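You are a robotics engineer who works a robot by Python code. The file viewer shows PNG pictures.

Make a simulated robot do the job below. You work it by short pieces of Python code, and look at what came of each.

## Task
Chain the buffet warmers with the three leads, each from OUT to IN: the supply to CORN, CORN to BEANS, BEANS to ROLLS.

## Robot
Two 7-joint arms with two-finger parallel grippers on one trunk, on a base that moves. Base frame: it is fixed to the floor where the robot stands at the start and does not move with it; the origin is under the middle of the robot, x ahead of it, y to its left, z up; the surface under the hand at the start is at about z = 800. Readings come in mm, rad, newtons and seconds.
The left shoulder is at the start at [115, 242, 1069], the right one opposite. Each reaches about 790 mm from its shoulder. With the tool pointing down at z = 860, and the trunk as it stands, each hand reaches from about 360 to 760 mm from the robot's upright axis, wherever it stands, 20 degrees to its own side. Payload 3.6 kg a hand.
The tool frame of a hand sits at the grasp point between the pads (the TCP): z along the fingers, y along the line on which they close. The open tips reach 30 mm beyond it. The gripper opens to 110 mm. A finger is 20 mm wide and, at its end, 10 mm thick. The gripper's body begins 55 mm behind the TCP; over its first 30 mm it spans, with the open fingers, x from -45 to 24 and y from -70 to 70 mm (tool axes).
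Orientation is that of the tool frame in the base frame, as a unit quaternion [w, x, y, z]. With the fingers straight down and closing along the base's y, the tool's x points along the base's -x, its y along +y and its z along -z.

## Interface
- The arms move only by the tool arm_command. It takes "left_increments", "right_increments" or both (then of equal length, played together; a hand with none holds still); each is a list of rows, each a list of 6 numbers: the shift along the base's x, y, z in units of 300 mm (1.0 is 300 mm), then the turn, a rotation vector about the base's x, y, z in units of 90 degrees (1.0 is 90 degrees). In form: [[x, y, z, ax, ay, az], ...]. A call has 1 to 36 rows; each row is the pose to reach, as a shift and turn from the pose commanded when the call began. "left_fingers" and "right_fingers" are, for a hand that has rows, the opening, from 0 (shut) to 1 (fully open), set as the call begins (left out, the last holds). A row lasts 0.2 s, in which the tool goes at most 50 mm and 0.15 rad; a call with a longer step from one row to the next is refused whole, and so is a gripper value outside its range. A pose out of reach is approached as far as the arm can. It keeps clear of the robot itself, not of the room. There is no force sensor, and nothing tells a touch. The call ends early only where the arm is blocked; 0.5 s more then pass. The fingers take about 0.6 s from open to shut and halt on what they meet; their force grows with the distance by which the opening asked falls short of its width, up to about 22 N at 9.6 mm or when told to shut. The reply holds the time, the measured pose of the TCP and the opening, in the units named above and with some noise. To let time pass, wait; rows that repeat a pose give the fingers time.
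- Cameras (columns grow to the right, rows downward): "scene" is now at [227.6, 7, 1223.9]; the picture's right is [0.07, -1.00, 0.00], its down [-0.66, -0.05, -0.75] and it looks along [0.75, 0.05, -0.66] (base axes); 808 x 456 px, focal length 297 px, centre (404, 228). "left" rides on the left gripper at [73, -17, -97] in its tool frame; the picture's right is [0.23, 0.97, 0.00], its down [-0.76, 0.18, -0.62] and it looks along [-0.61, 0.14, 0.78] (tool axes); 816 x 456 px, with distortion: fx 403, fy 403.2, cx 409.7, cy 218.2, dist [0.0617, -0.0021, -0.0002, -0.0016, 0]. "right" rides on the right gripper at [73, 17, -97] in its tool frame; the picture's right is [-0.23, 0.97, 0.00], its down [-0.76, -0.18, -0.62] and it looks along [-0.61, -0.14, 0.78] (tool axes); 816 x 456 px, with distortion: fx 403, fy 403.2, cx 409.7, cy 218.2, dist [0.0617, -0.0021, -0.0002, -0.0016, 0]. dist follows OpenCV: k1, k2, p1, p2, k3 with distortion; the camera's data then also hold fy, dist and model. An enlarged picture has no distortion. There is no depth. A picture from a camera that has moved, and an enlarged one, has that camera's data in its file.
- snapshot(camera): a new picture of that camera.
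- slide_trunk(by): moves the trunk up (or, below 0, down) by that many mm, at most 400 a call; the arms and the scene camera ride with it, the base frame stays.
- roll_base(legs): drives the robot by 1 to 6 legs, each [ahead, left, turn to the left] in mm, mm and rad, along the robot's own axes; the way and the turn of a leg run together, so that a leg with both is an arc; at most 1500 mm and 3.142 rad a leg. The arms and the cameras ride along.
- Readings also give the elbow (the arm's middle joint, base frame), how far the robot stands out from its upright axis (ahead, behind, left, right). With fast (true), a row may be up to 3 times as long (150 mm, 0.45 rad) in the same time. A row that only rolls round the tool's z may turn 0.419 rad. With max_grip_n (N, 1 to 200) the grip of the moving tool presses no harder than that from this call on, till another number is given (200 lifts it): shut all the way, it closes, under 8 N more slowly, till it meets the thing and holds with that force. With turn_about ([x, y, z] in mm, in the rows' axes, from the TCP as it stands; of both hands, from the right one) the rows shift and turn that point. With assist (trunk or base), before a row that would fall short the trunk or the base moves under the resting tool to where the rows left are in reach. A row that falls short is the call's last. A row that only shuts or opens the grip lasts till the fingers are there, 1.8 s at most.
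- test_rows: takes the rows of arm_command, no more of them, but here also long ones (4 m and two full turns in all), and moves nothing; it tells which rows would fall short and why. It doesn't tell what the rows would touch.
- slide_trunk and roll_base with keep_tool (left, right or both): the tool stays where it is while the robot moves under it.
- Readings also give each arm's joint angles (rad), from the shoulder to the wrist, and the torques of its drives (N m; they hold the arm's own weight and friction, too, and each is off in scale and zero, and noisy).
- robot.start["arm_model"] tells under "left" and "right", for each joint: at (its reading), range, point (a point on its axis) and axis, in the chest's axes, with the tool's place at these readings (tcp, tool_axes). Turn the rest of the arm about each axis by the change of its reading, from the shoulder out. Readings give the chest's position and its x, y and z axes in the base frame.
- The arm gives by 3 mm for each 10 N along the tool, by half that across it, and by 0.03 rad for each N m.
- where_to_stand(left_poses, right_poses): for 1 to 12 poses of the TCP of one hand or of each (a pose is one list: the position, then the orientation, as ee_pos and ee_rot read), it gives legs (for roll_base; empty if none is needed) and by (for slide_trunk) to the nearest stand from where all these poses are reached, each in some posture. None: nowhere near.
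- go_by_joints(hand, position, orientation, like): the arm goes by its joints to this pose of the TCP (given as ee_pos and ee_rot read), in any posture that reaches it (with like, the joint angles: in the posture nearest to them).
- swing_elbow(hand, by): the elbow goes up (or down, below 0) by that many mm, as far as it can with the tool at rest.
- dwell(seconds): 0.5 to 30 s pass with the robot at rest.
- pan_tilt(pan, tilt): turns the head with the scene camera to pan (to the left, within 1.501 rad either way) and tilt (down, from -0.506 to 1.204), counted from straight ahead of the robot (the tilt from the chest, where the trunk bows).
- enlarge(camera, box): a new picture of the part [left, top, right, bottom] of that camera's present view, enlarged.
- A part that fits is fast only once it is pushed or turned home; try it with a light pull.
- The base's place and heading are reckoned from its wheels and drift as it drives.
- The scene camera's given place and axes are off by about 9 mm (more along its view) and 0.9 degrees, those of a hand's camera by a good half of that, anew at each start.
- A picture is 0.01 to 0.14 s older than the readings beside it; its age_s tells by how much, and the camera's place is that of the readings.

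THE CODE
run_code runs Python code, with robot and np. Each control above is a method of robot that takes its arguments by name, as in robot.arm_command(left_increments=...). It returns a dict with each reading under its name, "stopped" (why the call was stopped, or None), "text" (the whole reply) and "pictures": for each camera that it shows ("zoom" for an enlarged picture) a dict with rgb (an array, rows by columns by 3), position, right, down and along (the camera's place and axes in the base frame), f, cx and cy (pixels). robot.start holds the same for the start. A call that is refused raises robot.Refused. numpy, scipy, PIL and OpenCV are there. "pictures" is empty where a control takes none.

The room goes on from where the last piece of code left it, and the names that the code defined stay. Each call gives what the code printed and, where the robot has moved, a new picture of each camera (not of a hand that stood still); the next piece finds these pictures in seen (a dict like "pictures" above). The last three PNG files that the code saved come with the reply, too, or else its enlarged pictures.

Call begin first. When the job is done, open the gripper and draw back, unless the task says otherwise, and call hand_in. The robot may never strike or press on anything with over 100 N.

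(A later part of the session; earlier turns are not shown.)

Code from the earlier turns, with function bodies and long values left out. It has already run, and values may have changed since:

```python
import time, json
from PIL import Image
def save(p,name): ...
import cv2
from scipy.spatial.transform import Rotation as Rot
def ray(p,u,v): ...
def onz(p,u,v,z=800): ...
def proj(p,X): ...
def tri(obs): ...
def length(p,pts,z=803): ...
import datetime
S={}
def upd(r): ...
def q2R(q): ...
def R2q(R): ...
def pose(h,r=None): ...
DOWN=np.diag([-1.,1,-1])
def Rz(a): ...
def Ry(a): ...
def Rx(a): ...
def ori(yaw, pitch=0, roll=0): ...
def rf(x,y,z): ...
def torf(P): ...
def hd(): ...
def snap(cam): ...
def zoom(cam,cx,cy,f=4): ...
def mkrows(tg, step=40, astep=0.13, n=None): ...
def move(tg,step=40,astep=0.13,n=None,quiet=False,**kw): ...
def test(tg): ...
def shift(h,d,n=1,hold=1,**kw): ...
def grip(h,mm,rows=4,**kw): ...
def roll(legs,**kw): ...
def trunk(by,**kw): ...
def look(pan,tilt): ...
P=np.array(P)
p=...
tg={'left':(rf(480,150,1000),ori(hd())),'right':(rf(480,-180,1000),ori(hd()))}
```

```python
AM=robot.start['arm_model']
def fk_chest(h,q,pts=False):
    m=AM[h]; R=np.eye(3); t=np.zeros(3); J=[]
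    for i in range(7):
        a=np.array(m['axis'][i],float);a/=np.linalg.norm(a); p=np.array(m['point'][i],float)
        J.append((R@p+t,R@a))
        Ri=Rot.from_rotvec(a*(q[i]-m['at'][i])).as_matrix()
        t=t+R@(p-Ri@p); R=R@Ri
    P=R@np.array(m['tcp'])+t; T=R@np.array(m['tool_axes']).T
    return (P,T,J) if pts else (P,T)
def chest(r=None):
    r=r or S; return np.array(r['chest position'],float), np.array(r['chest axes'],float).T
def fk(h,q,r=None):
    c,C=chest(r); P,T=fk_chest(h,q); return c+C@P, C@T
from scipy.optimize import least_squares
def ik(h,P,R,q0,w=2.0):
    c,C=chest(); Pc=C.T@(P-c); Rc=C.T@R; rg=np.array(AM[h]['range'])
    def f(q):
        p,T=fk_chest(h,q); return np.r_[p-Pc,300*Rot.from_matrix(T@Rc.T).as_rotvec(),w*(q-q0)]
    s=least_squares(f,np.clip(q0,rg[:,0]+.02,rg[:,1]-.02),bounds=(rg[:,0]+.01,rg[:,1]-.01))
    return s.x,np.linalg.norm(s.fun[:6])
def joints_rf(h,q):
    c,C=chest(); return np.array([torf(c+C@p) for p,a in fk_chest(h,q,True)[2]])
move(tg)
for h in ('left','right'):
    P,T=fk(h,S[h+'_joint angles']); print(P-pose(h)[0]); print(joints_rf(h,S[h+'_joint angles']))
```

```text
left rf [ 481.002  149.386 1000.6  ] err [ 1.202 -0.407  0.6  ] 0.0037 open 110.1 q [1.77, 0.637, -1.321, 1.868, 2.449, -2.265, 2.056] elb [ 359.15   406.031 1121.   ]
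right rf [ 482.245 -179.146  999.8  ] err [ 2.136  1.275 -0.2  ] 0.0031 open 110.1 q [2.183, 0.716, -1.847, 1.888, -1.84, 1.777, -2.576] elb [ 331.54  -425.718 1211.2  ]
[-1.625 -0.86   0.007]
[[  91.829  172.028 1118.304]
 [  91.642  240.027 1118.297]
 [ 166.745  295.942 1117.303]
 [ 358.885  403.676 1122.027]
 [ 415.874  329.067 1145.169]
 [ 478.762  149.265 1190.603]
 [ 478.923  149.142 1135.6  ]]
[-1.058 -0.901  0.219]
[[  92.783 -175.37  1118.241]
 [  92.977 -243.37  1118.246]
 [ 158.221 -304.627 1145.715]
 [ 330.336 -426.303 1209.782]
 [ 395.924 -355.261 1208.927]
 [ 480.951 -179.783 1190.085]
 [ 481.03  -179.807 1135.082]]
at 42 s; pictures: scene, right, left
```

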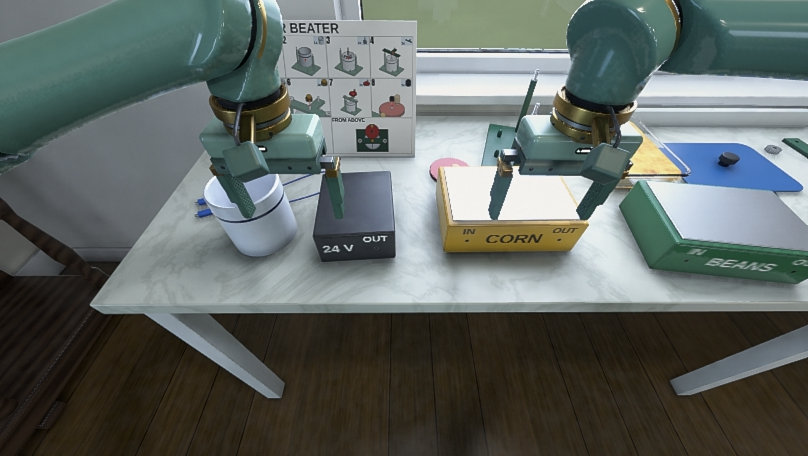

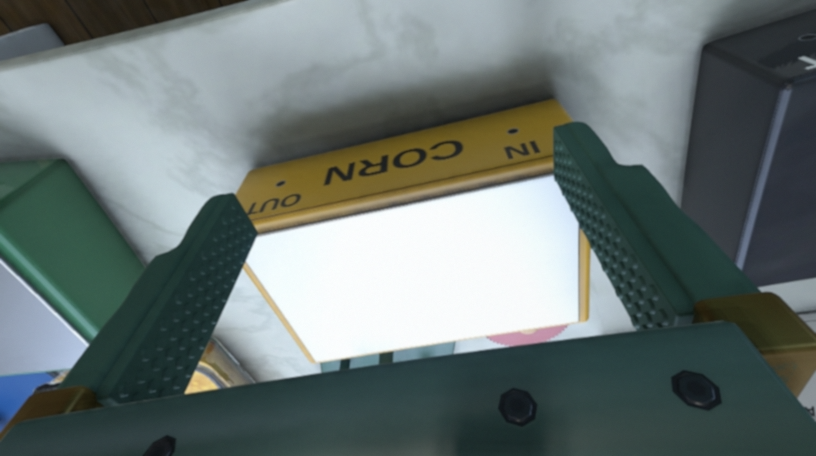

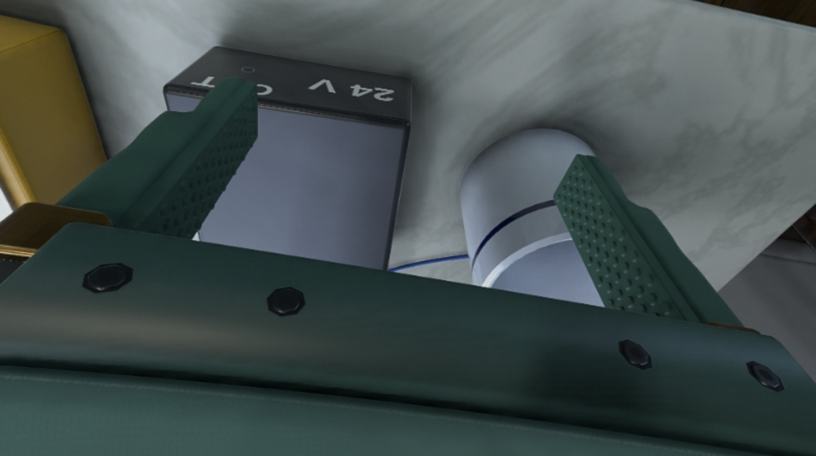

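```python
rng=np.random.default_rng(0)
def branches(h,P,R,n=40,q14=None):
    out=[]
    q0=np.array(S[h+'_joint angles'] if q14 is None else q14,float)
    for i in range(n):
        q=q0.copy(); q[4:]=rng.uniform(-2.8,2.8,3)
        c,C=chest(); Pc=C.T@(P-c); Rc=C.T@R; rg=np.array(AM[h]['range'])
        def f(q):
            p,T=fk_chest(h,q); return np.r_[p-Pc,300*Rot.from_matrix(T@Rc.T).as_rotvec(),3*(q-q0)[:4]]
        s=least_squares(f,q,bounds=(rg[:,0],rg[:,1]))
        if np.linalg.norm(s.fun[:6])<1 and not any(np.abs(s.x-o).max()<0.3 for o in out): out.append(s.x)
    return out
for h,y in (('left',150),('right',-100)):
    for yaw in (-1.57,0,1.57,3.14):
        for q in branches(h,rf(560,y,860),ori(hd()+yaw),n=14): print(h,yaw,q,joints_rf(h,q)[3])
```

```text
left -1.57 [ 1.567  0.515 -1.463  1.485  1.988 -1.889 -0.006] [ 371.144  369.24  1060.038]
left -1.57 [ 1.567  0.515 -1.463  1.485 -2.363  1.888  1.926] [ 371.137  369.242 1060.01 ]
left -1.57 [ 1.126  0.306 -0.739  1.485  2.862  2.647  1.204] [344.887 316.039 950.08 ]
left 0 [ 1.567  0.515 -1.463  1.485  1.988 -1.889  1.564] [ 371.147  369.234 1060.038]
left 0 [ 1.567  0.515 -1.463  1.485 -2.363  1.888 -2.787] [ 371.14   369.236 1060.01 ]
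left 1.57 [ 1.567  0.515 -1.463  1.485 -2.363  1.888 -1.217] [ 371.139  369.238 1060.01 ]
left 1.57 [ 1.829  0.494 -1.861  1.485  2.095 -1.557  3.002] [ 379.385  364.096 1123.223]
left 1.57 [ 1.126  0.306 -0.739  1.485  2.862  2.647 -1.939] [344.891 316.037 950.086]
left 1.57 [ 1.278  0.425 -1.01   1.486  1.92  -2.316 -3.002] [356.532 346.845 989.33 ]
left 3.14 [ 1.567  0.515 -1.463  1.485  1.988 -1.889 -1.58 ] [ 371.143  369.242 1060.039]
left 3.14 [ 1.567  0.515 -1.463  1.485 -2.363  1.888  0.353] [ 371.137  369.244 1060.01 ]
right -1.57 [ 1.431  0.355 -1.252  1.421  1.933 -2.104 -3.002] [ 380.013 -325.089 1022.732]
right -1.57 [ 1.929  0.323 -2.024  1.42   2.187 -1.415  3.002] [ 395.986 -316.603 1150.027]
right -1.57 [ 1.882  0.343 -1.949  1.421 -1.848  1.48  -0.961] [ 395.721 -321.853 1137.584]
right -1.57 [ 1.16   0.194 -0.792  1.42   2.862  2.617 -1.841] [ 356.887 -282.502  953.881]
right 0 [ 1.882  0.343 -1.949  1.421 -1.848  1.48  -2.531] [ 395.727 -321.829 1137.584]
right 0 [ 1.882  0.342 -1.948  1.42   2.15  -1.48   1.467] [ 395.754 -321.728 1137.574]
right 1.57 [ 1.16   0.194 -0.792  1.42   2.862  2.617  1.302] [ 356.877 -282.514  953.868]
right 1.57 [ 1.882  0.343 -1.949  1.421 -1.848  1.48   2.182] [ 395.719 -321.86  1137.591]
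right 1.57 [ 1.882  0.343 -1.948  1.42   2.15  -1.48  -0.103] [ 395.745 -321.759 1137.582]
right 3.14 [ 1.882  0.343 -1.949  1.421 -1.848  1.48   0.612] [ 395.713 -321.882 1137.594]
right 3.14 [ 1.16   0.194 -0.792  1.42   2.862  2.617 -0.268] [ 356.874 -282.536  953.869]
right 3.14 [ 1.882  0.343 -1.948  1.42   2.15  -1.48  -1.673] [ 395.739 -321.782 1137.584]
at 42 s; pictures: none, as the robot has not moved
```

```python
trunk(200)
move({'left':(rf(420,260,1220),ori(hd())),'right':(rf(420,-260,1220),ori(hd()))})
P,R=rf(430,230,1220),ori(hd()+0.5)
B=branches('left',P,R); print(B)
q=[b for b in B if b[5]>0 and b[4]<0][0]
try:
    r=upd(robot.go_by_joints(hand='left',position=list(map(float,P)),orientation=R2q(R),like=list(map(float,q)))); print(r['text'])
except robot.Refused as e: print('refused',e)
```

```text
trunk [-436.0, 327.0] None [538.0, 324.0, 453.0, 471.0] [  18.162   -0.955 1320.8  ]
left rf [ 418.249  259.006 1219.3  ] err [-1.624 -1.316 -0.7  ] 0.005 open 110.1 q [2.026, 0.944, -1.784, 1.916, 2.471, -1.957, 1.59] elb [ 231.654  477.121 1391.9  ]
right rf [ 418.82  -262.388 1222.1  ] err [-0.793 -2.572  2.1  ] 0.0062 open 110.1 q [2.168, 0.927, -1.958, 1.925, -1.838, 1.836, -2.794] elb [ 220.119 -476.491 1418.5  ]
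[array([ 2.016,  0.849, -1.781,  1.87 ,  2.462, -1.923,  2.114]), array([ 2.016,  0.849, -1.781,  1.87 , -1.923,  1.923, -2.271])]
time: 53.0
left_ee_pos: [22.4, 1824.5, 1220.4]
left_ee_rot: [0.0, -0.342, 0.94, 0.001]
left_opening: 110.1
left_joint angles: [2.011, 0.85, -1.784, 1.874, -1.925, 1.915, -2.262]
left_joint torques: [12.87, -1.2, 7.57, -1.5, -0.05, -0.08, 0.01]
left_elbow: [-200.9, 2011.6, 1402.0]
right_ee_pos: [107.2, 1339.0, 1222.6]
right_ee_rot: [0.002, -0.1, 0.995, -0.001]
right_opening: 110.1
right_joint angles: [2.162, 0.927, -1.96, 1.923, -1.84, 1.831, -2.793]
right_joint torques: [12.27, -4.42, 9.03, -3.66, 0.02, -0.1, 0.22]
right_elbow: [-44.3, 1092.8, 1419.0]
trunk travel left (down, up): [-436.0, 327.0]
robot x, y, heading: [-354.9, 1514.9, 0.196]
stands out: [487.0, 324.0, 527.0, 548.0]
chest position: [-336.6, 1517.7, 1322.0]
chest axes: [[0.9789, 0.1973, -0.0537], [-0.1975, 0.9803, 0.0001], [0.0527, 0.0106, 0.9986]]
head pan, tilt: [0.0, 0.852]
at 53 s; pictures: scene, right, left
```

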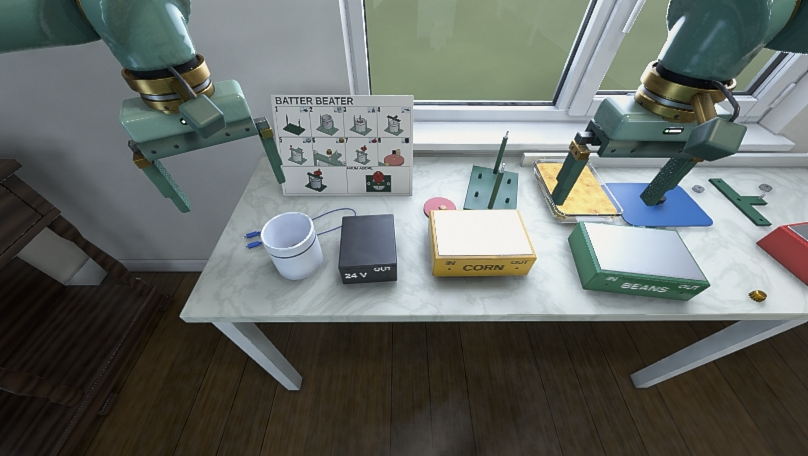

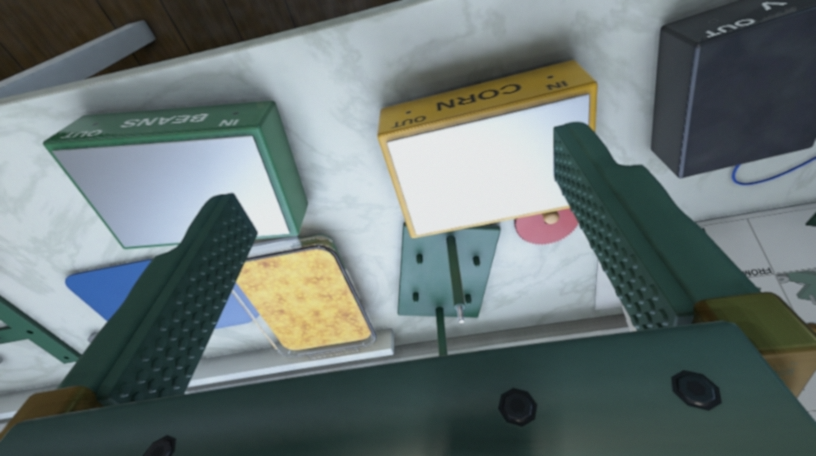

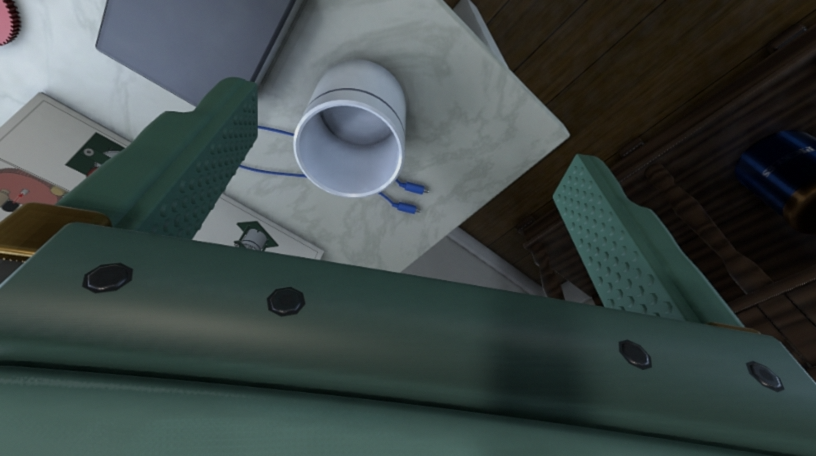

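```python
P,R=rf(450,-230,1220),ori(hd())
B=branches('right',P,R); print(B)
q=[b for b in B if b[5]<0 and b[4]>0][0]
try:
    r=upd(robot.go_by_joints(hand='right',position=list(map(float,P)),orientation=R2q(R),like=list(map(float,q)))); print(r['text'])
except robot.Refused as e: print('refused',e)
```

```text
[array([ 2.124,  0.784, -1.957,  1.79 ,  2.462, -1.786,  1.481]), array([ 2.124,  0.784, -1.957,  1.79 , -1.791,  1.785, -2.772]), array([ 1.434,  0.741, -1.022,  1.79 , -2.764,  2.69 ,  3.002])]
time: 58.7
left_ee_pos: [22.4, 1824.5, 1220.4]
left_ee_rot: [0.001, -0.343, 0.939, -0.001]
left_opening: 110.1
left_joint angles: [2.011, 0.85, -1.784, 1.874, -1.925, 1.915, -2.262]
left_joint torques: [12.98, -1.92, 7.46, -1.66, -0.02, 0.01, -0.02]
left_elbow: [-200.9, 2011.6, 1402.0]
right_ee_pos: [131.0, 1375.9, 1219.7]
right_ee_rot: [0.0, -0.098, 0.995, 0.002]
right_opening: 110.1
right_joint angles: [2.133, 0.784, -1.97, 1.791, 2.461, -1.772, 1.468]
right_joint torques: [14.47, -3.5, 8.87, -4.18, 0.0, -0.15, 0.21]
right_elbow: [-20.9, 1129.1, 1430.6]
trunk travel left (down, up): [-436.0, 327.0]
robot x, y, heading: [-354.9, 1514.9, 0.196]
stands out: [505.0, 324.0, 527.0, 517.0]
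chest position: [-336.6, 1517.7, 1322.1]
chest axes: [[0.9789, 0.1972, -0.0537], [-0.1975, 0.9803, 0.0], [0.0527, 0.0106, 0.9986]]
head pan, tilt: [0.0, 0.852]
at 59 s; pictures: scene, right
```

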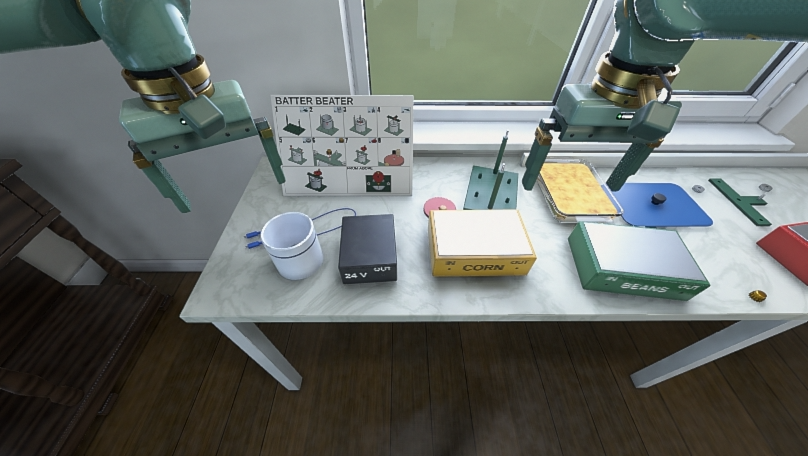

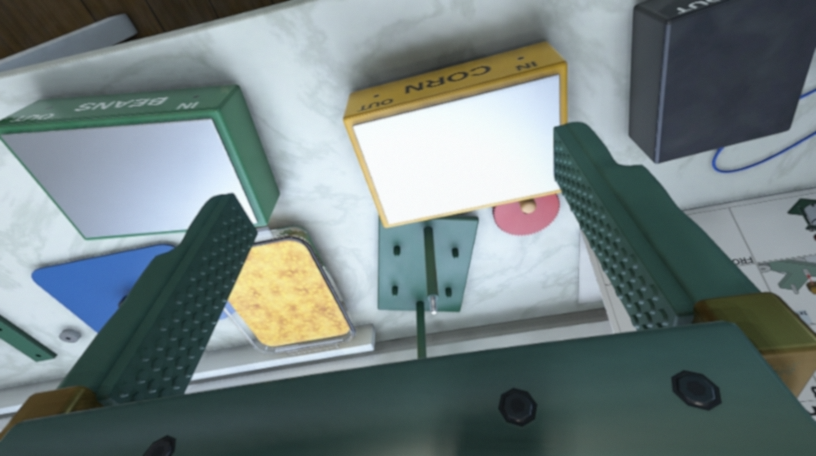

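```python
move({'left':(rf(440,230,1260),ori(hd()+0.3)),'right':(rf(420,-380,1280),ori(hd()))})
trunk(-200)
cal={'left':[],'right':[]}
def shot(h):
    upd(robot.dwell(seconds=0.5)); p=snap(h); p['S']=dict(S); return p
posesL=[(460,100,1000,0.1,0,0),(460,0,980,0.1,0.2,0),(430,-20,960,0.5,0.3,0),(480,-60,980,0.9,0.1,0),(520,-40,1020,1.4,0,0),(540,20,1040,1.8,-0.1,0),(500,60,1020,0.8,0,0.3),(470,60,1020,0.4,-0.2,-0.3),(430,80,940,0.15,0.3,0.0),(440,20,920,0.15,0.0,0.0),(450,40,1080,0.2,0.1,0.2)]
for x,y,zz,yaw,pit,ro in posesL:
    r=move({'left':(rf(x,y,zz),ori(hd()+yaw,pit,ro))})
    if r['stopped']: break
    cal['left'].append(shot('left'))
def sheet(ps,name,cols=3,s=0.5):
    t=[cv2.resize(np.asarray(p['rgb'] if isinstance(p,dict) else p).astype(np.uint8),(int(816*s),int(456*s)),interpolation=cv2.INTER_AREA) for p in ps]
    while len(t)%cols: t.append(t[0]*0)
    Image.fromarray(np.vstack([np.hstack(t[i:i+cols]) for i in range(0,len(t),cols)])).save(name)
sheet(cal['left'],'p0.png')
```

```text
left rf [ 439.51   229.501 1260.   ] err [-0.384 -0.585  0.   ] 0.0068 open 110.1 q [2.105, 0.803, -1.799, 1.782, -1.881, 1.991, -2.559] elb [ 249.62   447.454 1426.4  ]
right rf [ 422.472 -378.013 1280.1  ] err [2.038 2.43  0.1  ] 0.005 open 110.1 q [2.337, 1.108, -2.021, 1.735, 2.632, -2.129, 1.316] elb [ 172.134 -507.642 1417.7  ]
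trunk [-236.0, 527.0] None [497.0, 324.0, 538.0, 601.0] [  72.191   -0.468 1125.1  ]
left rf [ 459.694  100.092 1002.7  ] err [-0.318  0.031  2.7  ] 0.0041 open 110.1 q [2.051, 0.527, -1.667, 1.883, -1.929, 1.869, -2.3] elb [ 366.061  372.544 1196.5  ]
left rf [461.068   0.722 978.4  ] err [ 0.907  0.916 -1.6  ] 0.0052 open 110.1 q [2.023, 0.23, -1.674, 1.831, -2.121, 1.798, -2.007] elb [ 395.37  281.39 1190.3 ]
left rf [429.032 -19.935 961.1  ] err [-0.962 -0.124  1.1  ] 0.0026 open 110.1 q [2.016, 0.084, -1.709, 1.859, -2.238, 1.927, -1.508] elb [ 397.527  239.366 1185.8  ]
left rf [480.783 -58.654 979.2  ] err [ 0.506  1.472 -0.8  ] 0.0067 open 110.1 q [1.939, -0.014, -1.609, 1.426, -2.131, 1.986, -1.466] elb [ 399.811  204.656 1168.2  ]
left rf [ 519.     -40.244 1019.1  ] err [-0.934 -0.435 -0.9  ] 0.0058 open 110.1 q [1.953, 0.03, -1.508, 1.272, -2.131, 2.075, -1.197] elb [ 400.808  220.974 1171.5  ]
left rf [ 541.176   19.073 1041.5  ] err [ 1.334 -0.681  1.5  ] 0.0053 open 110.1 q [1.932, 0.23, -1.419, 1.379, -2.15, 2.073, -0.878] elb [ 399.366  284.573 1169.2  ]
left rf [ 501.816   60.633 1019.3  ] err [ 1.658  0.975 -0.7  ] 0.0086 open 110.1 q [2.082, 0.188, -1.745, 1.354, -1.963, 2.265, -2.019] elb [ 392.266  270.894 1204.3  ]
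left rf [ 466.789   61.369 1019.7  ] err [-3.416  0.717 -0.3  ] 0.0057 open 110.1 q [1.81, 0.572, -1.347, 1.845, -1.88, 1.77, -1.967] elb [ 366.865  386.351 1134.4  ]
left rf [431.976  77.049 939.3  ] err [ 2.513 -2.51  -0.7  ] 0.008 open 110.1 q [1.927, 0.464, -1.71, 2.173, -2.382, 1.848, -1.862] elb [ 382.283  356.171 1159.5  ]
left rf [439.116  20.068 921.4  ] err [-0.881 -0.106  1.4  ] 0.004 open 110.1 q [1.817, 0.305, -1.635, 1.841, -2.124, 1.819, -2.032] elb [ 396.901  308.613 1131.3  ]
left rf [ 451.773   42.227 1080.6  ] err [1.206 2.529 0.6  ] 0.0062 open 110.1 q [2.255, 0.227, -1.658, 1.672, -1.963, 2.18, -2.285] elb [ 367.949  284.49  1258.7  ]
at 86 s; pictures: scene, right, left, p0.png
```

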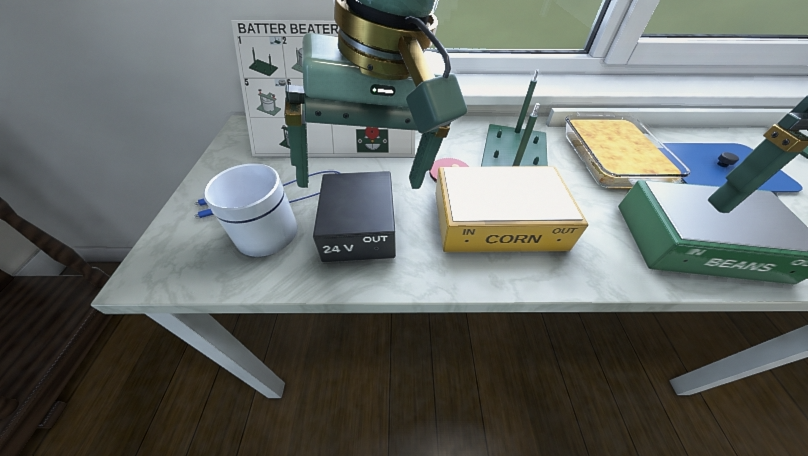

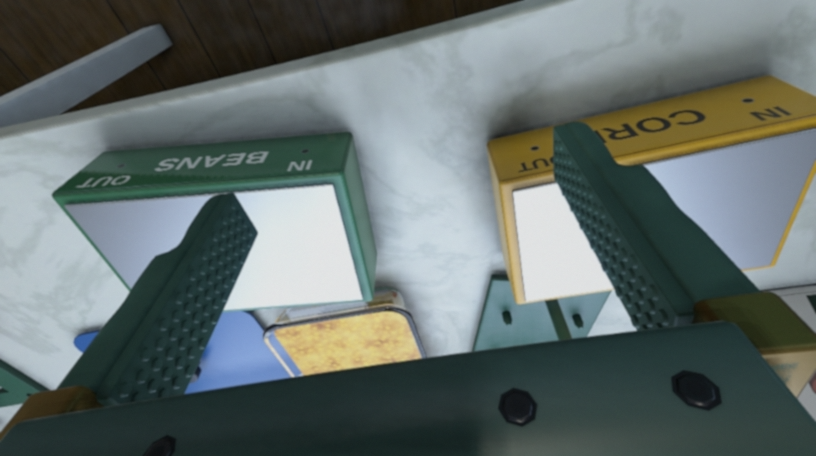

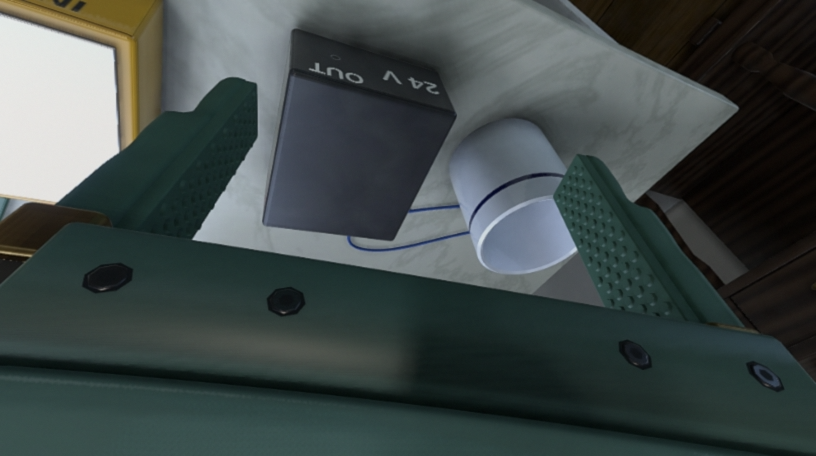

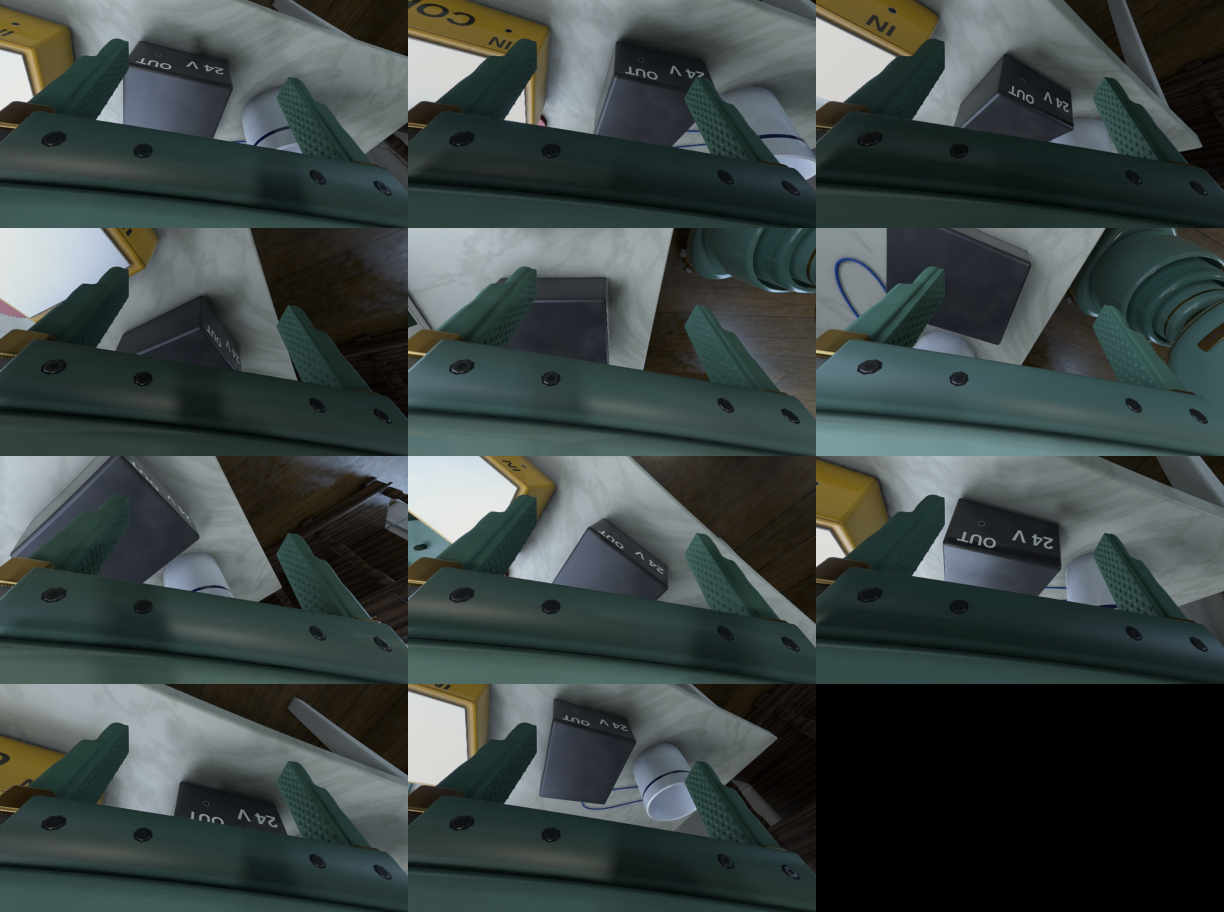

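```python
move({'left':(rf(440,330,1100),ori(hd()+0.3))})
posesR=[(460,-150,1020,0.0,0,0),(450,-80,980,0.0,0.2,0),(430,-100,960,0.5,0.3,0),(480,-100,980,0.9,0.1,0),(500,-60,1020,1.4,0,0),(470,-60,1020,0.6,0,0.3),(470,-60,1020,0.2,-0.2,-0.3),(450,-20,980,-0.5,0.1,0),(480,-10,1000,-1.0,0.0,0),(430,-60,940,0.0,0.3,0.0),(440,-50,920,0.0,0.0,0.0),(450,-100,1080,0.0,0.1,-0.2)]
for x,y,zz,yaw,pit,ro in posesR:
    r=move({'right':(rf(x,y,zz),ori(hd()+yaw,pit,ro))},quiet=True)
    if r['stopped']: break
    cal['right'].append(shot('right'))
sheet(cal['right'],'p0.png')
for h in cal:
    for p in cal[h]:
        P0,R0=pose(h,p['S']); Pf,Rf=fk(h,p['S'][h+'_joint angles'],p['S'])
        C=np.array([p['right'],p['down'],p['along']]).T
        print(h,R0.T@(p['position']-P0),Rf.T@(p['position']-Pf),Rot.from_matrix(R0.T@C).as_rotvec(),Rot.from_matrix(Rf.T@C).as_rotvec())
```

```text
left rf [ 438.197  327.126 1099.6  ] err [-1.109 -3.271 -0.4  ] 0.0041 open 110.1 q [2.435, 1.114, -1.813, 1.909, -2.009, 2.271, -2.861] elb [ 227.429  511.298 1214.4  ]
left [ 73.803 -17.969 -97.519] [ 72.001 -17.944 -97.016] [-0.568 -0.45   1.287] [-0.566 -0.452  1.288]
left [ 72.311 -16.907 -96.905] [ 72.755 -16.888 -95.636] [-0.565 -0.449  1.286] [-0.566 -0.45   1.288]
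left [ 73.12  -18.103 -97.264] [ 72.518 -17.756 -97.537] [-0.567 -0.451  1.288] [-0.568 -0.451  1.287]
left [ 74.854 -16.812 -95.753] [ 74.33  -17.348 -96.154] [-0.568 -0.451  1.288] [-0.566 -0.452  1.288]
left [ 73.078 -17.902 -99.224] [ 73.    -17.731 -99.168] [-0.569 -0.45   1.285] [-0.57  -0.447  1.286]
left [ 73.073 -17.041 -96.639] [ 73.343 -17.29  -96.585] [-0.568 -0.45   1.288] [-0.568 -0.452  1.286]
left [ 74.544 -15.456 -96.915] [ 70.739 -18.178 -96.613] [-0.567 -0.45   1.288] [-0.567 -0.449  1.289]
left [ 71.816 -19.244 -95.797] [ 69.406 -16.945 -95.376] [-0.569 -0.449  1.29 ] [-0.567 -0.452  1.289]
left [ 72.446 -17.971 -96.049] [ 70.636 -18.312 -94.293] [-0.568 -0.45   1.285] [-0.566 -0.45   1.288]
left [ 71.216 -17.904 -96.381] [ 69.261 -18.349 -95.553] [-0.565 -0.452  1.286] [-0.566 -0.452  1.286]
left [ 72.849 -16.502 -96.374] [ 70.396 -17.763 -95.716] [-0.567 -0.45   1.288] [-0.566 -0.45   1.288]
right [ 73.127  16.314 -96.551] [ 70.351  16.116 -96.416] [-0.478 -0.605  1.723] [-0.477 -0.602  1.725]
right [ 72.137  15.615 -97.088] [ 71.048  15.55  -95.782] [-0.479 -0.602  1.721] [-0.479 -0.603  1.724]
right [ 73.477  14.653 -97.579] [ 72.835  15.809 -96.846] [-0.478 -0.604  1.722] [-0.478 -0.601  1.724]
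right [ 73.2    15.404 -98.104] [ 73.451  16.037 -96.861] [-0.475 -0.601  1.724] [-0.477 -0.603  1.724]
right [ 74.615  17.415 -98.416] [ 73.175  16.24  -96.403] [-0.478 -0.606  1.724] [-0.477 -0.603  1.725]
right [ 72.601  15.881 -97.301] [ 72.211  15.808 -95.162] [-0.478 -0.601  1.722] [-0.479 -0.601  1.725]
right [ 72.831  15.701 -95.511] [ 71.349  18.24  -95.538] [-0.478 -0.602  1.723] [-0.475 -0.601  1.723]
right [ 73.244  15.919 -98.287] [ 72.352  17.047 -97.928] [-0.477 -0.603  1.722] [-0.476 -0.603  1.725]
right [ 71.563  17.468 -96.989] [ 71.67   17.628 -96.465] [-0.48  -0.603  1.723] [-0.478 -0.602  1.721]
right [ 73.75   15.182 -96.98 ] [ 72.037  16.383 -97.104] [-0.477 -0.602  1.72 ] [-0.477 -0.601  1.722]
right [ 72.746  14.738 -98.333] [ 71.675  15.594 -97.845] [-0.478 -0.605  1.724] [-0.478 -0.604  1.723]
right [ 72.864  15.808 -96.772] [ 72.007  15.064 -97.614] [-0.476 -0.603  1.722] [-0.477 -0.6    1.721]
at 113 s; pictures: scene, right, left, p0.png
```

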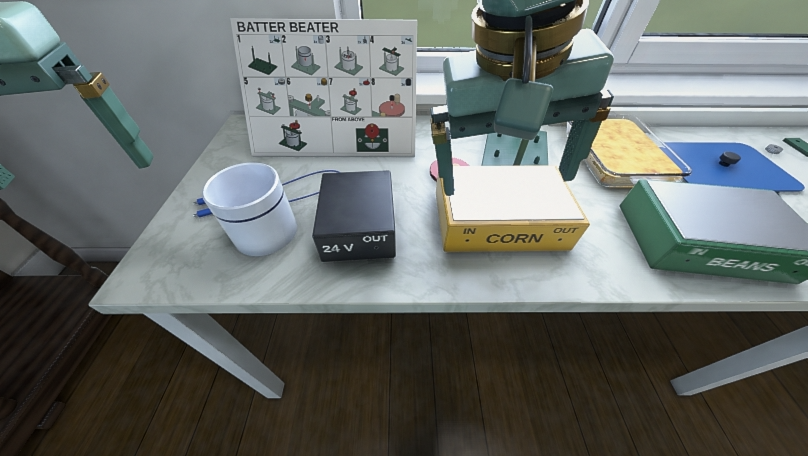

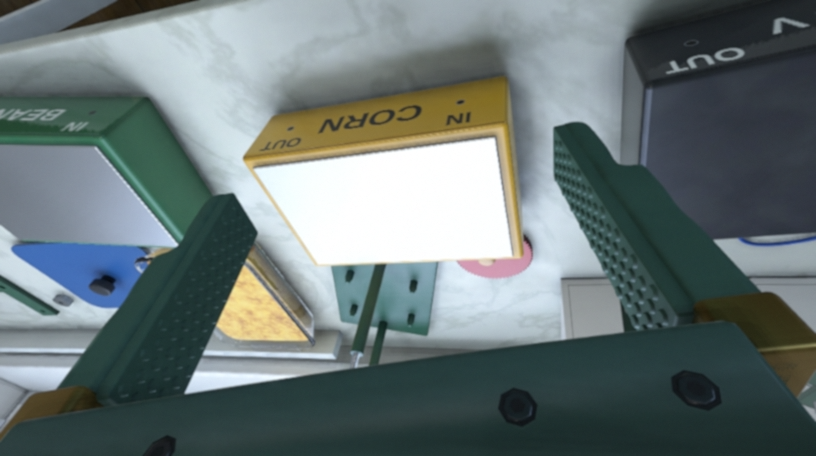

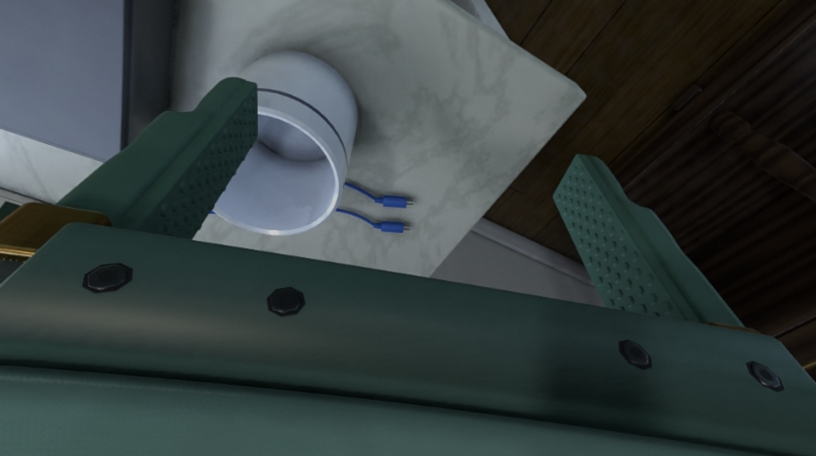

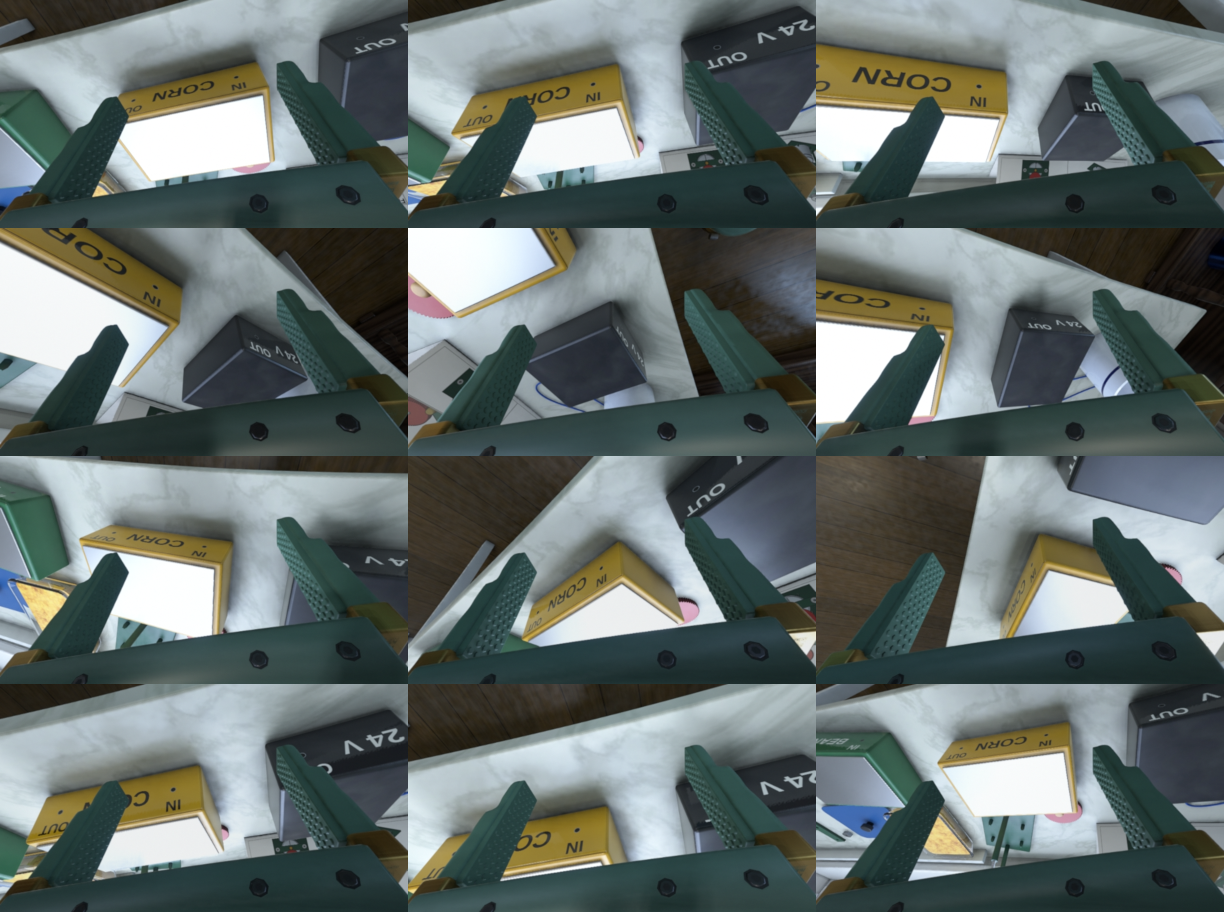

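```python
def CM(p): return np.array([p['right'],p['down'],p['along']],float).T
def orth(M):
    u,s,vt=np.linalg.svd(M); return u@vt
NOM={}
for h,sy in (('left',-1),('right',1)):
    Rm=Rot.from_matrix([orth(pose(h,p['S'])[1].T@CM(p)) for p in cal[h]]).mean().as_matrix()
    t=np.mean([pose(h,p['S'])[1].T@(p['position']-pose(h,p['S'])[0]) for p in cal[h]],0)
    print(h,t,Rm.T); NOM[h]=(np.array([73.,17*sy,-97]) ,Rm)
NOM['left']=(np.array([72.9,-17.0,-96.9]),NOM['left'][1]); NOM['right']=(np.array([72.9,16.6,-97.0]),NOM['right'][1])
def toolpose(p):
    h=p['cam']; t,Rm=NOM[h]
    Rc=orth(CM(p))@Rm.T; Pc=p['position']-Rc@t
    if 'S' in p:
        P0,R0=pose(h,p['S']); return (P0+Pc)/2, orth(Rc+R0)
    return Pc,Rc
MNT={h:(NOM[h][0].copy(),NOM[h][1].copy()) for h in NOM}
def withpose(p,P,R,mnt=None):
    t,Rm=mnt or MNT[p['cam']]; q=dict(p); C=R@Rm
    q['position']=P+R@t; q['right'],q['down'],q['along']=C[:,0],C[:,1],C[:,2]; q['TP']=P; q['TR']=R; return q
def fix(p): 
    if 'TP' in p: return p
    return withpose(p,*toolpose(p))
def projN(p,X):
    c=(np.asarray(X,float)-p['position'])@CM(p)
    zz=np.maximum(c[...,2],1e-3); x=c[...,0]/zz; y=c[...,1]/zz
    if p.get('dist') is not None:
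        k1,k2,p1,p2,k3=p['dist']; r2=np.minimum(x*x+y*y,6); g=1+k1*r2+k2*r2*r2
        x,y=x*g+2*p1*x*y+p2*(r2+2*x*x), y*g+p1*(r2+2*y*y)+2*p2*x*y
    return np.stack([p['cx']+p['f']*x,p['cy']+p.get('fy',p['f'])*y],-1)
def normN(p,uv):
    uv=np.asarray(uv,float).reshape(-1,2)
    K=np.array([[p['f'],0,p['cx']],[0,p.get('fy',p['f']),p['cy']],[0,0,1.]])
    n=cv2.undistortPoints(uv[:,None],K,np.array(p['dist'],float) if p.get('dist') is not None else np.zeros(5))[:,0]
    return np.c_[n,np.ones(len(n))]
GM={}
m=np.ones((456,816),np.uint8); cv2.fillPoly(m,[np.array([(0,205),(60,190),(150,112),(190,103),(222,70),(264,74),(264,142),(205,235),(595,298),(548,198),(575,148),(606,153),(630,193),(662,205),(742,318),(816,360),(816,456),(0,456)])],0); GM['left']=m
m=np.ones((456,816),np.uint8); cv2.fillPoly(m,[np.array([(0,415),(50,383),(148,250),(175,238),(208,188),(240,187),(264,232),(195,385),(630,322),(548,182),(548,120),(590,116),(622,157),(650,160),(765,286),(816,320),(816,456),(0,456)])],0); GM['right']=m
def ortho(p,O,e1,e2,n1,n2,res):
    G=O+np.arange(n1)[None,:,None]*res*e1+np.arange(n2)[:,None,None]*res*e2
    uv=projN(p,G).astype(np.float32)
    im=cv2.remap(np.asarray(p['rgb']).astype(np.uint8),uv[...,0],uv[...,1],cv2.INTER_CUBIC)
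    gm=GM[p['cam']] if p.get('dist') is not None else np.ones(p['rgb'].shape[:2],np.uint8)
    mk=cv2.remap(gm,uv[...,0],uv[...,1],cv2.INTER_NEAREST)
    mk[((G-p['position'])@p['along'])<10]=0
    return im,mk,G
eu=Rz(hd())@[1,0,0]; ev=Rz(hd())@[0,1,0]; ez=np.array([0,0,1.])
O=rf(700,400,800)
allc=cal['left']+cal['right']
oo=[ortho(fix(p),O,-ev,-eu,800,320,1.0) for p in allc]
t=[cv2.resize(o[0]*o[1][...,None],(400,160)) for o in oo]+[np.zeros((160,400,3),np.uint8)]
Image.fromarray(np.vstack([np.hstack(t[i:i+4]) for i in range(0,24,4)])).save('p0.png')
```

```text
left [ 73.01  -17.437 -96.802] [[ 0.227  0.974 -0.   ]
 [-0.762  0.178 -0.623]
 [-0.607  0.142  0.782]]
right [ 73.013  15.841 -97.326] [[-0.226  0.974  0.001]
 [-0.762 -0.177 -0.623]
 [-0.607 -0.142  0.782]]
at 113 s; pictures: p0.png
```

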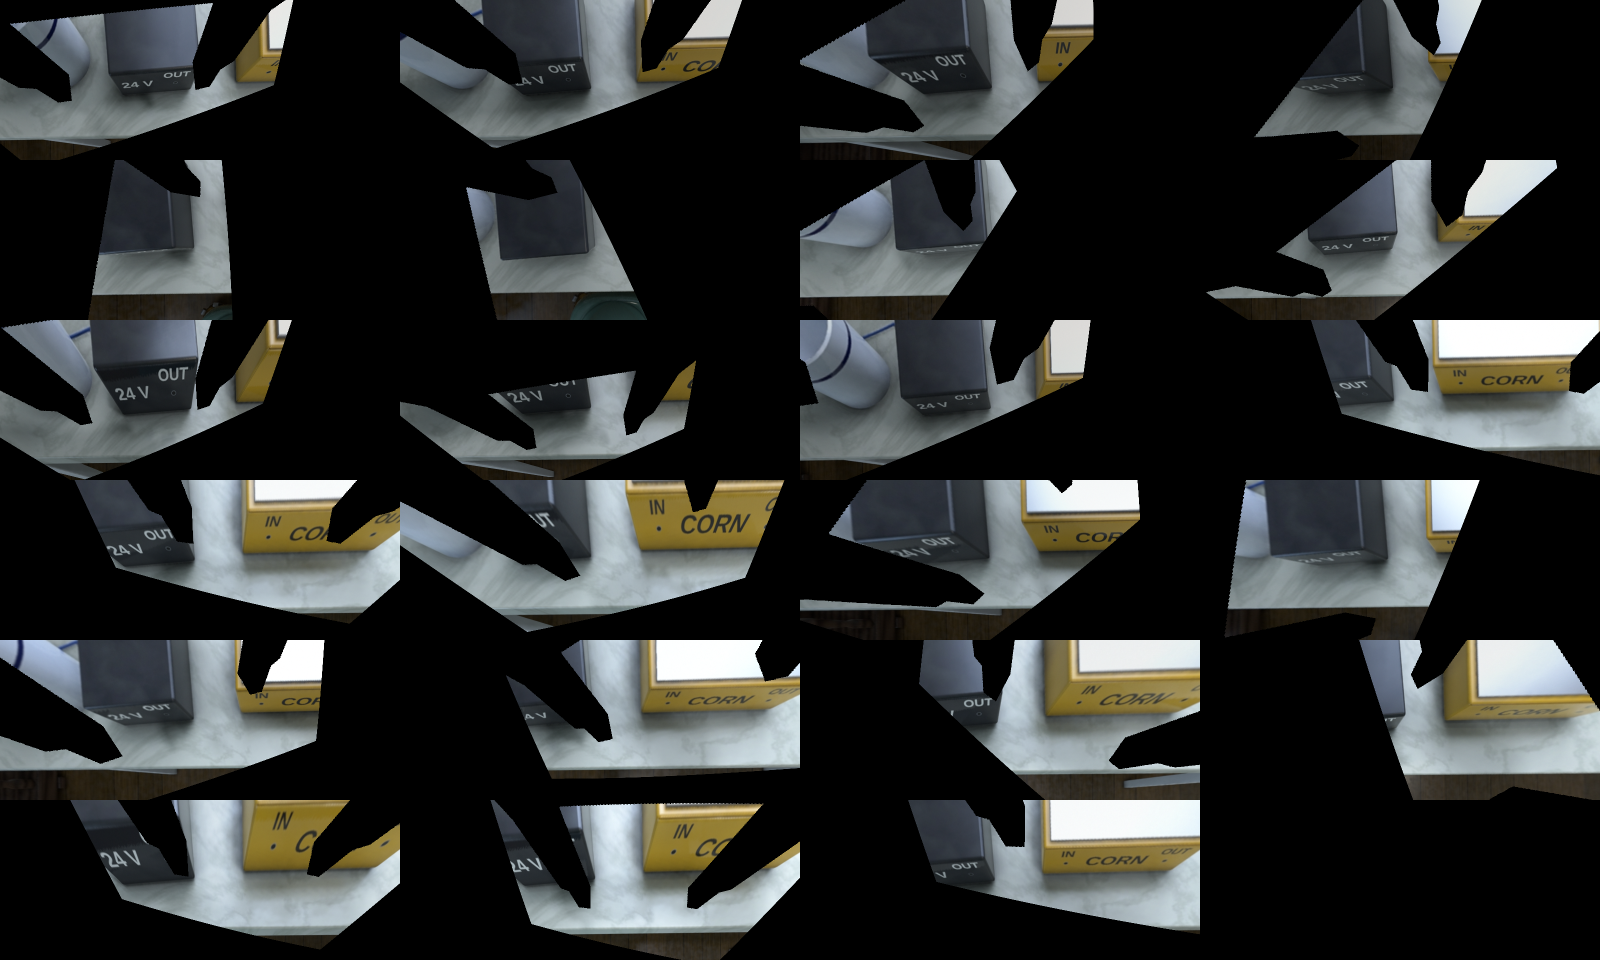

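```python
def hp(im,mk,s1=1.0,s2=6):
    g=np.log(im.astype(np.float32).mean(2)+8); m=mk.astype(np.float32)
    a=cv2.GaussianBlur(g*m,(0,0),s1)/np.maximum(cv2.GaussianBlur(m,(0,0),s1),1e-3)
    b=cv2.GaussianBlur(g*m,(0,0),s2)/np.maximum(cv2.GaussianBlur(m,(0,0),s2),1e-3)
    return (a-b)*m
def match(A,mA,B,mB,w=16,sr=14,stride=14,thr=0.7):
    out=[]
    eA=cv2.erode(mA,np.ones((2*w+1,2*w+1),np.uint8),borderValue=0); eB=cv2.erode(mB,np.ones((2*w+1,2*w+1),np.uint8),borderValue=0)
    H,W=A.shape; Bp=np.pad(B,sr); 
    for y in range(w,H-w,stride):
        for x in range(w,W-w,stride):
            if not(eA[y,x] and eB[y,x]): continue
            T=A[y-w:y+w+1,x-w:x+w+1]; I=Bp[y-w:y+w+1+2*sr,x-w:x+w+1+2*sr]
            c=cv2.matchTemplate(I,T,cv2.TM_CCOEFF_NORMED); j,i=np.unravel_index(c.argmax(),c.shape)
            if c[j,i]<thr or not(0<i<2*sr and 0<j<2*sr): continue
            g=np.array([c[j,i+1]-c[j,i-1],c[j+1,i]-c[j-1,i]])/2
            Hs=np.array([[c[j,i+1]+c[j,i-1]-2*c[j,i],(c[j+1,i+1]+c[j-1,i-1]-c[j+1,i-1]-c[j-1,i+1])/4],[0,c[j+1,i]+c[j-1,i]-2*c[j,i]]]); Hs[1,0]=Hs[0,1]
            ew=np.linalg.eigvalsh(-Hs)
            if ew[0]<0.02 or ew[0]<0.15*ew[1]: continue
            d=-np.linalg.solve(Hs,g)
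            if np.abs(d).max()>1: continue
            out.append((x,y,x+i-sr+d[0],y+j-sr+d[1],c[j,i]))
    return np.array(out).reshape(-1,5)
def table_matches(ps,z0,sr):
    O=rf(700,400,z0); D=[]
    for p in ps:
        im,mk,G=ortho(p,O,-ev,-eu,800,320,1.0)
        x=700-np.arange(320)[:,None]+np.zeros((1,800)); y=400-np.arange(800)[None]+np.zeros((320,1))
        reg=(x>442)&((x<540)|((y>-85)&(y<25)))
        hsv=cv2.cvtColor(im,cv2.COLOR_RGB2HSV); med=np.median(hsv[...,2][(mk>0)&(x>445)&(x<500)])
        mk=(mk*reg*(hsv[...,1]<45)*(hsv[...,2]>0.62*med)*(hsv[...,2]<250)).astype(np.uint8)
        mk=cv2.erode(cv2.morphologyEx(mk,cv2.MORPH_CLOSE,np.ones((3,3),np.uint8)),np.ones((5,5),np.uint8))
        D.append((hp(im,mk),mk))
    M=[]
    for i in range(len(ps)):
        for j in range(i+1,len(ps)):
            m=match(*D[i],*D[j],sr=sr)
            if len(m)<3: continue
            Xa=O-m[:,[0]]*ev-m[:,[1]]*eu; Xb=O-m[:,[2]]*ev-m[:,[3]]*eu
            M.append((i,j,0,normN(ps[i],projN(ps[i],Xa)),normN(ps[j],projN(ps[j],Xb))))
    return M
def BA(ps,M,planes,free_mount=True,sp=0.6,sa=0.0012):
    # planes: list of [z0] or [yaw,d]
    n=len(ps); T0=[toolpose(p) for p in ps]; hs=[p['cam'] for p in ps]
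    I=np.concatenate([[m[0]]*len(m[3]) for m in M]);J=np.concatenate([[m[1]]*len(m[3]) for m in M]);K=np.concatenate([[m[2]]*len(m[3]) for m in M])
    A=np.vstack([m[3] for m in M]);B=np.vstack([m[4] for m in M])
    P0=np.array([t[0] for t in T0]);R0=np.array([t[1] for t in T0]); hi=np.array([h=='right' for h in hs]).astype(int)
    base=NOM if free_mount else MNT
    Oref=rf(550,0,800)
    def unpack(x):
        mt=x[:12].reshape(2,6)*(1 if free_mount else 0); d=x[12:12+6*n].reshape(n,6); pl=x[12+6*n:]
        t=np.array([base['left'][0],base['right'][0]])+mt[:,:3]; Rm=np.array([base['left'][1],base['right'][1]])@Rot.from_rotvec(mt[:,3:]/1000).as_matrix()
        P=P0+d[:,:3]; R=Rot.from_rotvec(d[:,3:]/1000).as_matrix()@R0
        N=[];Dd=[];k=0
        for q in planes:
            if len(q)==1: N.append(Rot.from_rotvec([pl[k+1]/1000,pl[k+2]/1000,0]).apply(ez));Dd.append(q[0]-800+pl[k]);k+=3
            else: a=q[0]+pl[k]/1000;N.append([np.cos(a),np.sin(a),0]);Dd.append(q[1]+pl[k+1]);k+=2
        return t,Rm,P,R,np.array(N),np.array(Dd),mt,d,pl
    def f(x):
        t,Rm,P,R,N,Dd,mt,d,pl=unpack(x)
        Cp=P+np.einsum('nij,nj->ni',R,t[hi])-Oref; CR=R@Rm[hi]
        da=np.einsum('nij,nj->ni',CR[I],A); s=(Dd[K]-(Cp[I]*N[K]).sum(1))/(da*N[K]).sum(1)
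        X=Cp[I]+s[:,None]*da; c=np.einsum('nji,nj->ni',CR[J],X-Cp[J])
        e=(c[:,:2]/c[:,2:]-B[:,:2])*403/1.5
        nn=np.linalg.norm(e,axis=1,keepdims=True)+1e-9; e=e*np.sqrt(np.log1p((nn/0.5)**2))*0.5/nn
        return np.r_[e.ravel(),(d/[sp,sp,sp,sa*1000,sa*1000,sa*1000]).ravel(),(x[:12].reshape(2,6)/[4,4,4,7,7,7]).ravel(),pl[1:3]/2,pl*1e-3]
    x0=np.zeros(12+6*n+sum(3 if len(q)==1 else 2 for q in planes))
    s=least_squares(f,x0,max_nfev=40)
    t,Rm,P,R,N,Dd,mt,d,pl=unpack(s.x)
    cov=np.linalg.inv(s.jac.T@s.jac)
    print('n',len(A),'median px',np.median(np.linalg.norm(s.fun[:2*len(A)].reshape(-1,2),axis=1))*1.5,'mount',mt,'sd',np.sqrt(np.diag(cov))[:12],'pose sd',d.std(0),'planes',N,Dd)
    return t,Rm,P,R,N,Dd
t0=time.time()
ps=[fix(p) for p in allc]; M=table_matches(ps,800,16); print(len(M),time.time()-t0)
t,Rm,P,R,N,Dd=BA(allc,M,[[800]]); print(time.time()-t0)
```

```text
135 17.857370853424072
n 2622 median px 0.351368781129984 mount [[-5.082 -1.608 -0.915 -2.724 -4.238  0.002]
 [ 3.795  6.424  6.926  3.316  8.043  1.301]] sd [0.882 0.923 1.045 2.619 2.907 2.115 0.566 0.591 0.894 1.372 1.954 1.84 ] pose sd [0.334 0.21  0.303 0.315 0.336 0.322] planes [[-0. -0.  1.]] [-0.86]
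21.612347841262817
at 113 s; pictures: none, as the robot has not moved
```

```python
for k,h in enumerate(('left','right')): MNT[h]=(t[k],Rm[k])
ps=[withpose(p,P[i],R[i]) for i,p in enumerate(allc)]
z0=800+Dd[0]
im,mk,G=ortho(ps[22],rf(700,200,z0),-ev,-eu,1000,600,0.5); im2,mk2,G=ortho(ps[8],rf(700,200,z0),-ev,-eu,1000,600,0.5)
Image.fromarray(np.vstack([im,im2])).save('p0.png')
```

```text
at 113 s; pictures: p0.png
```

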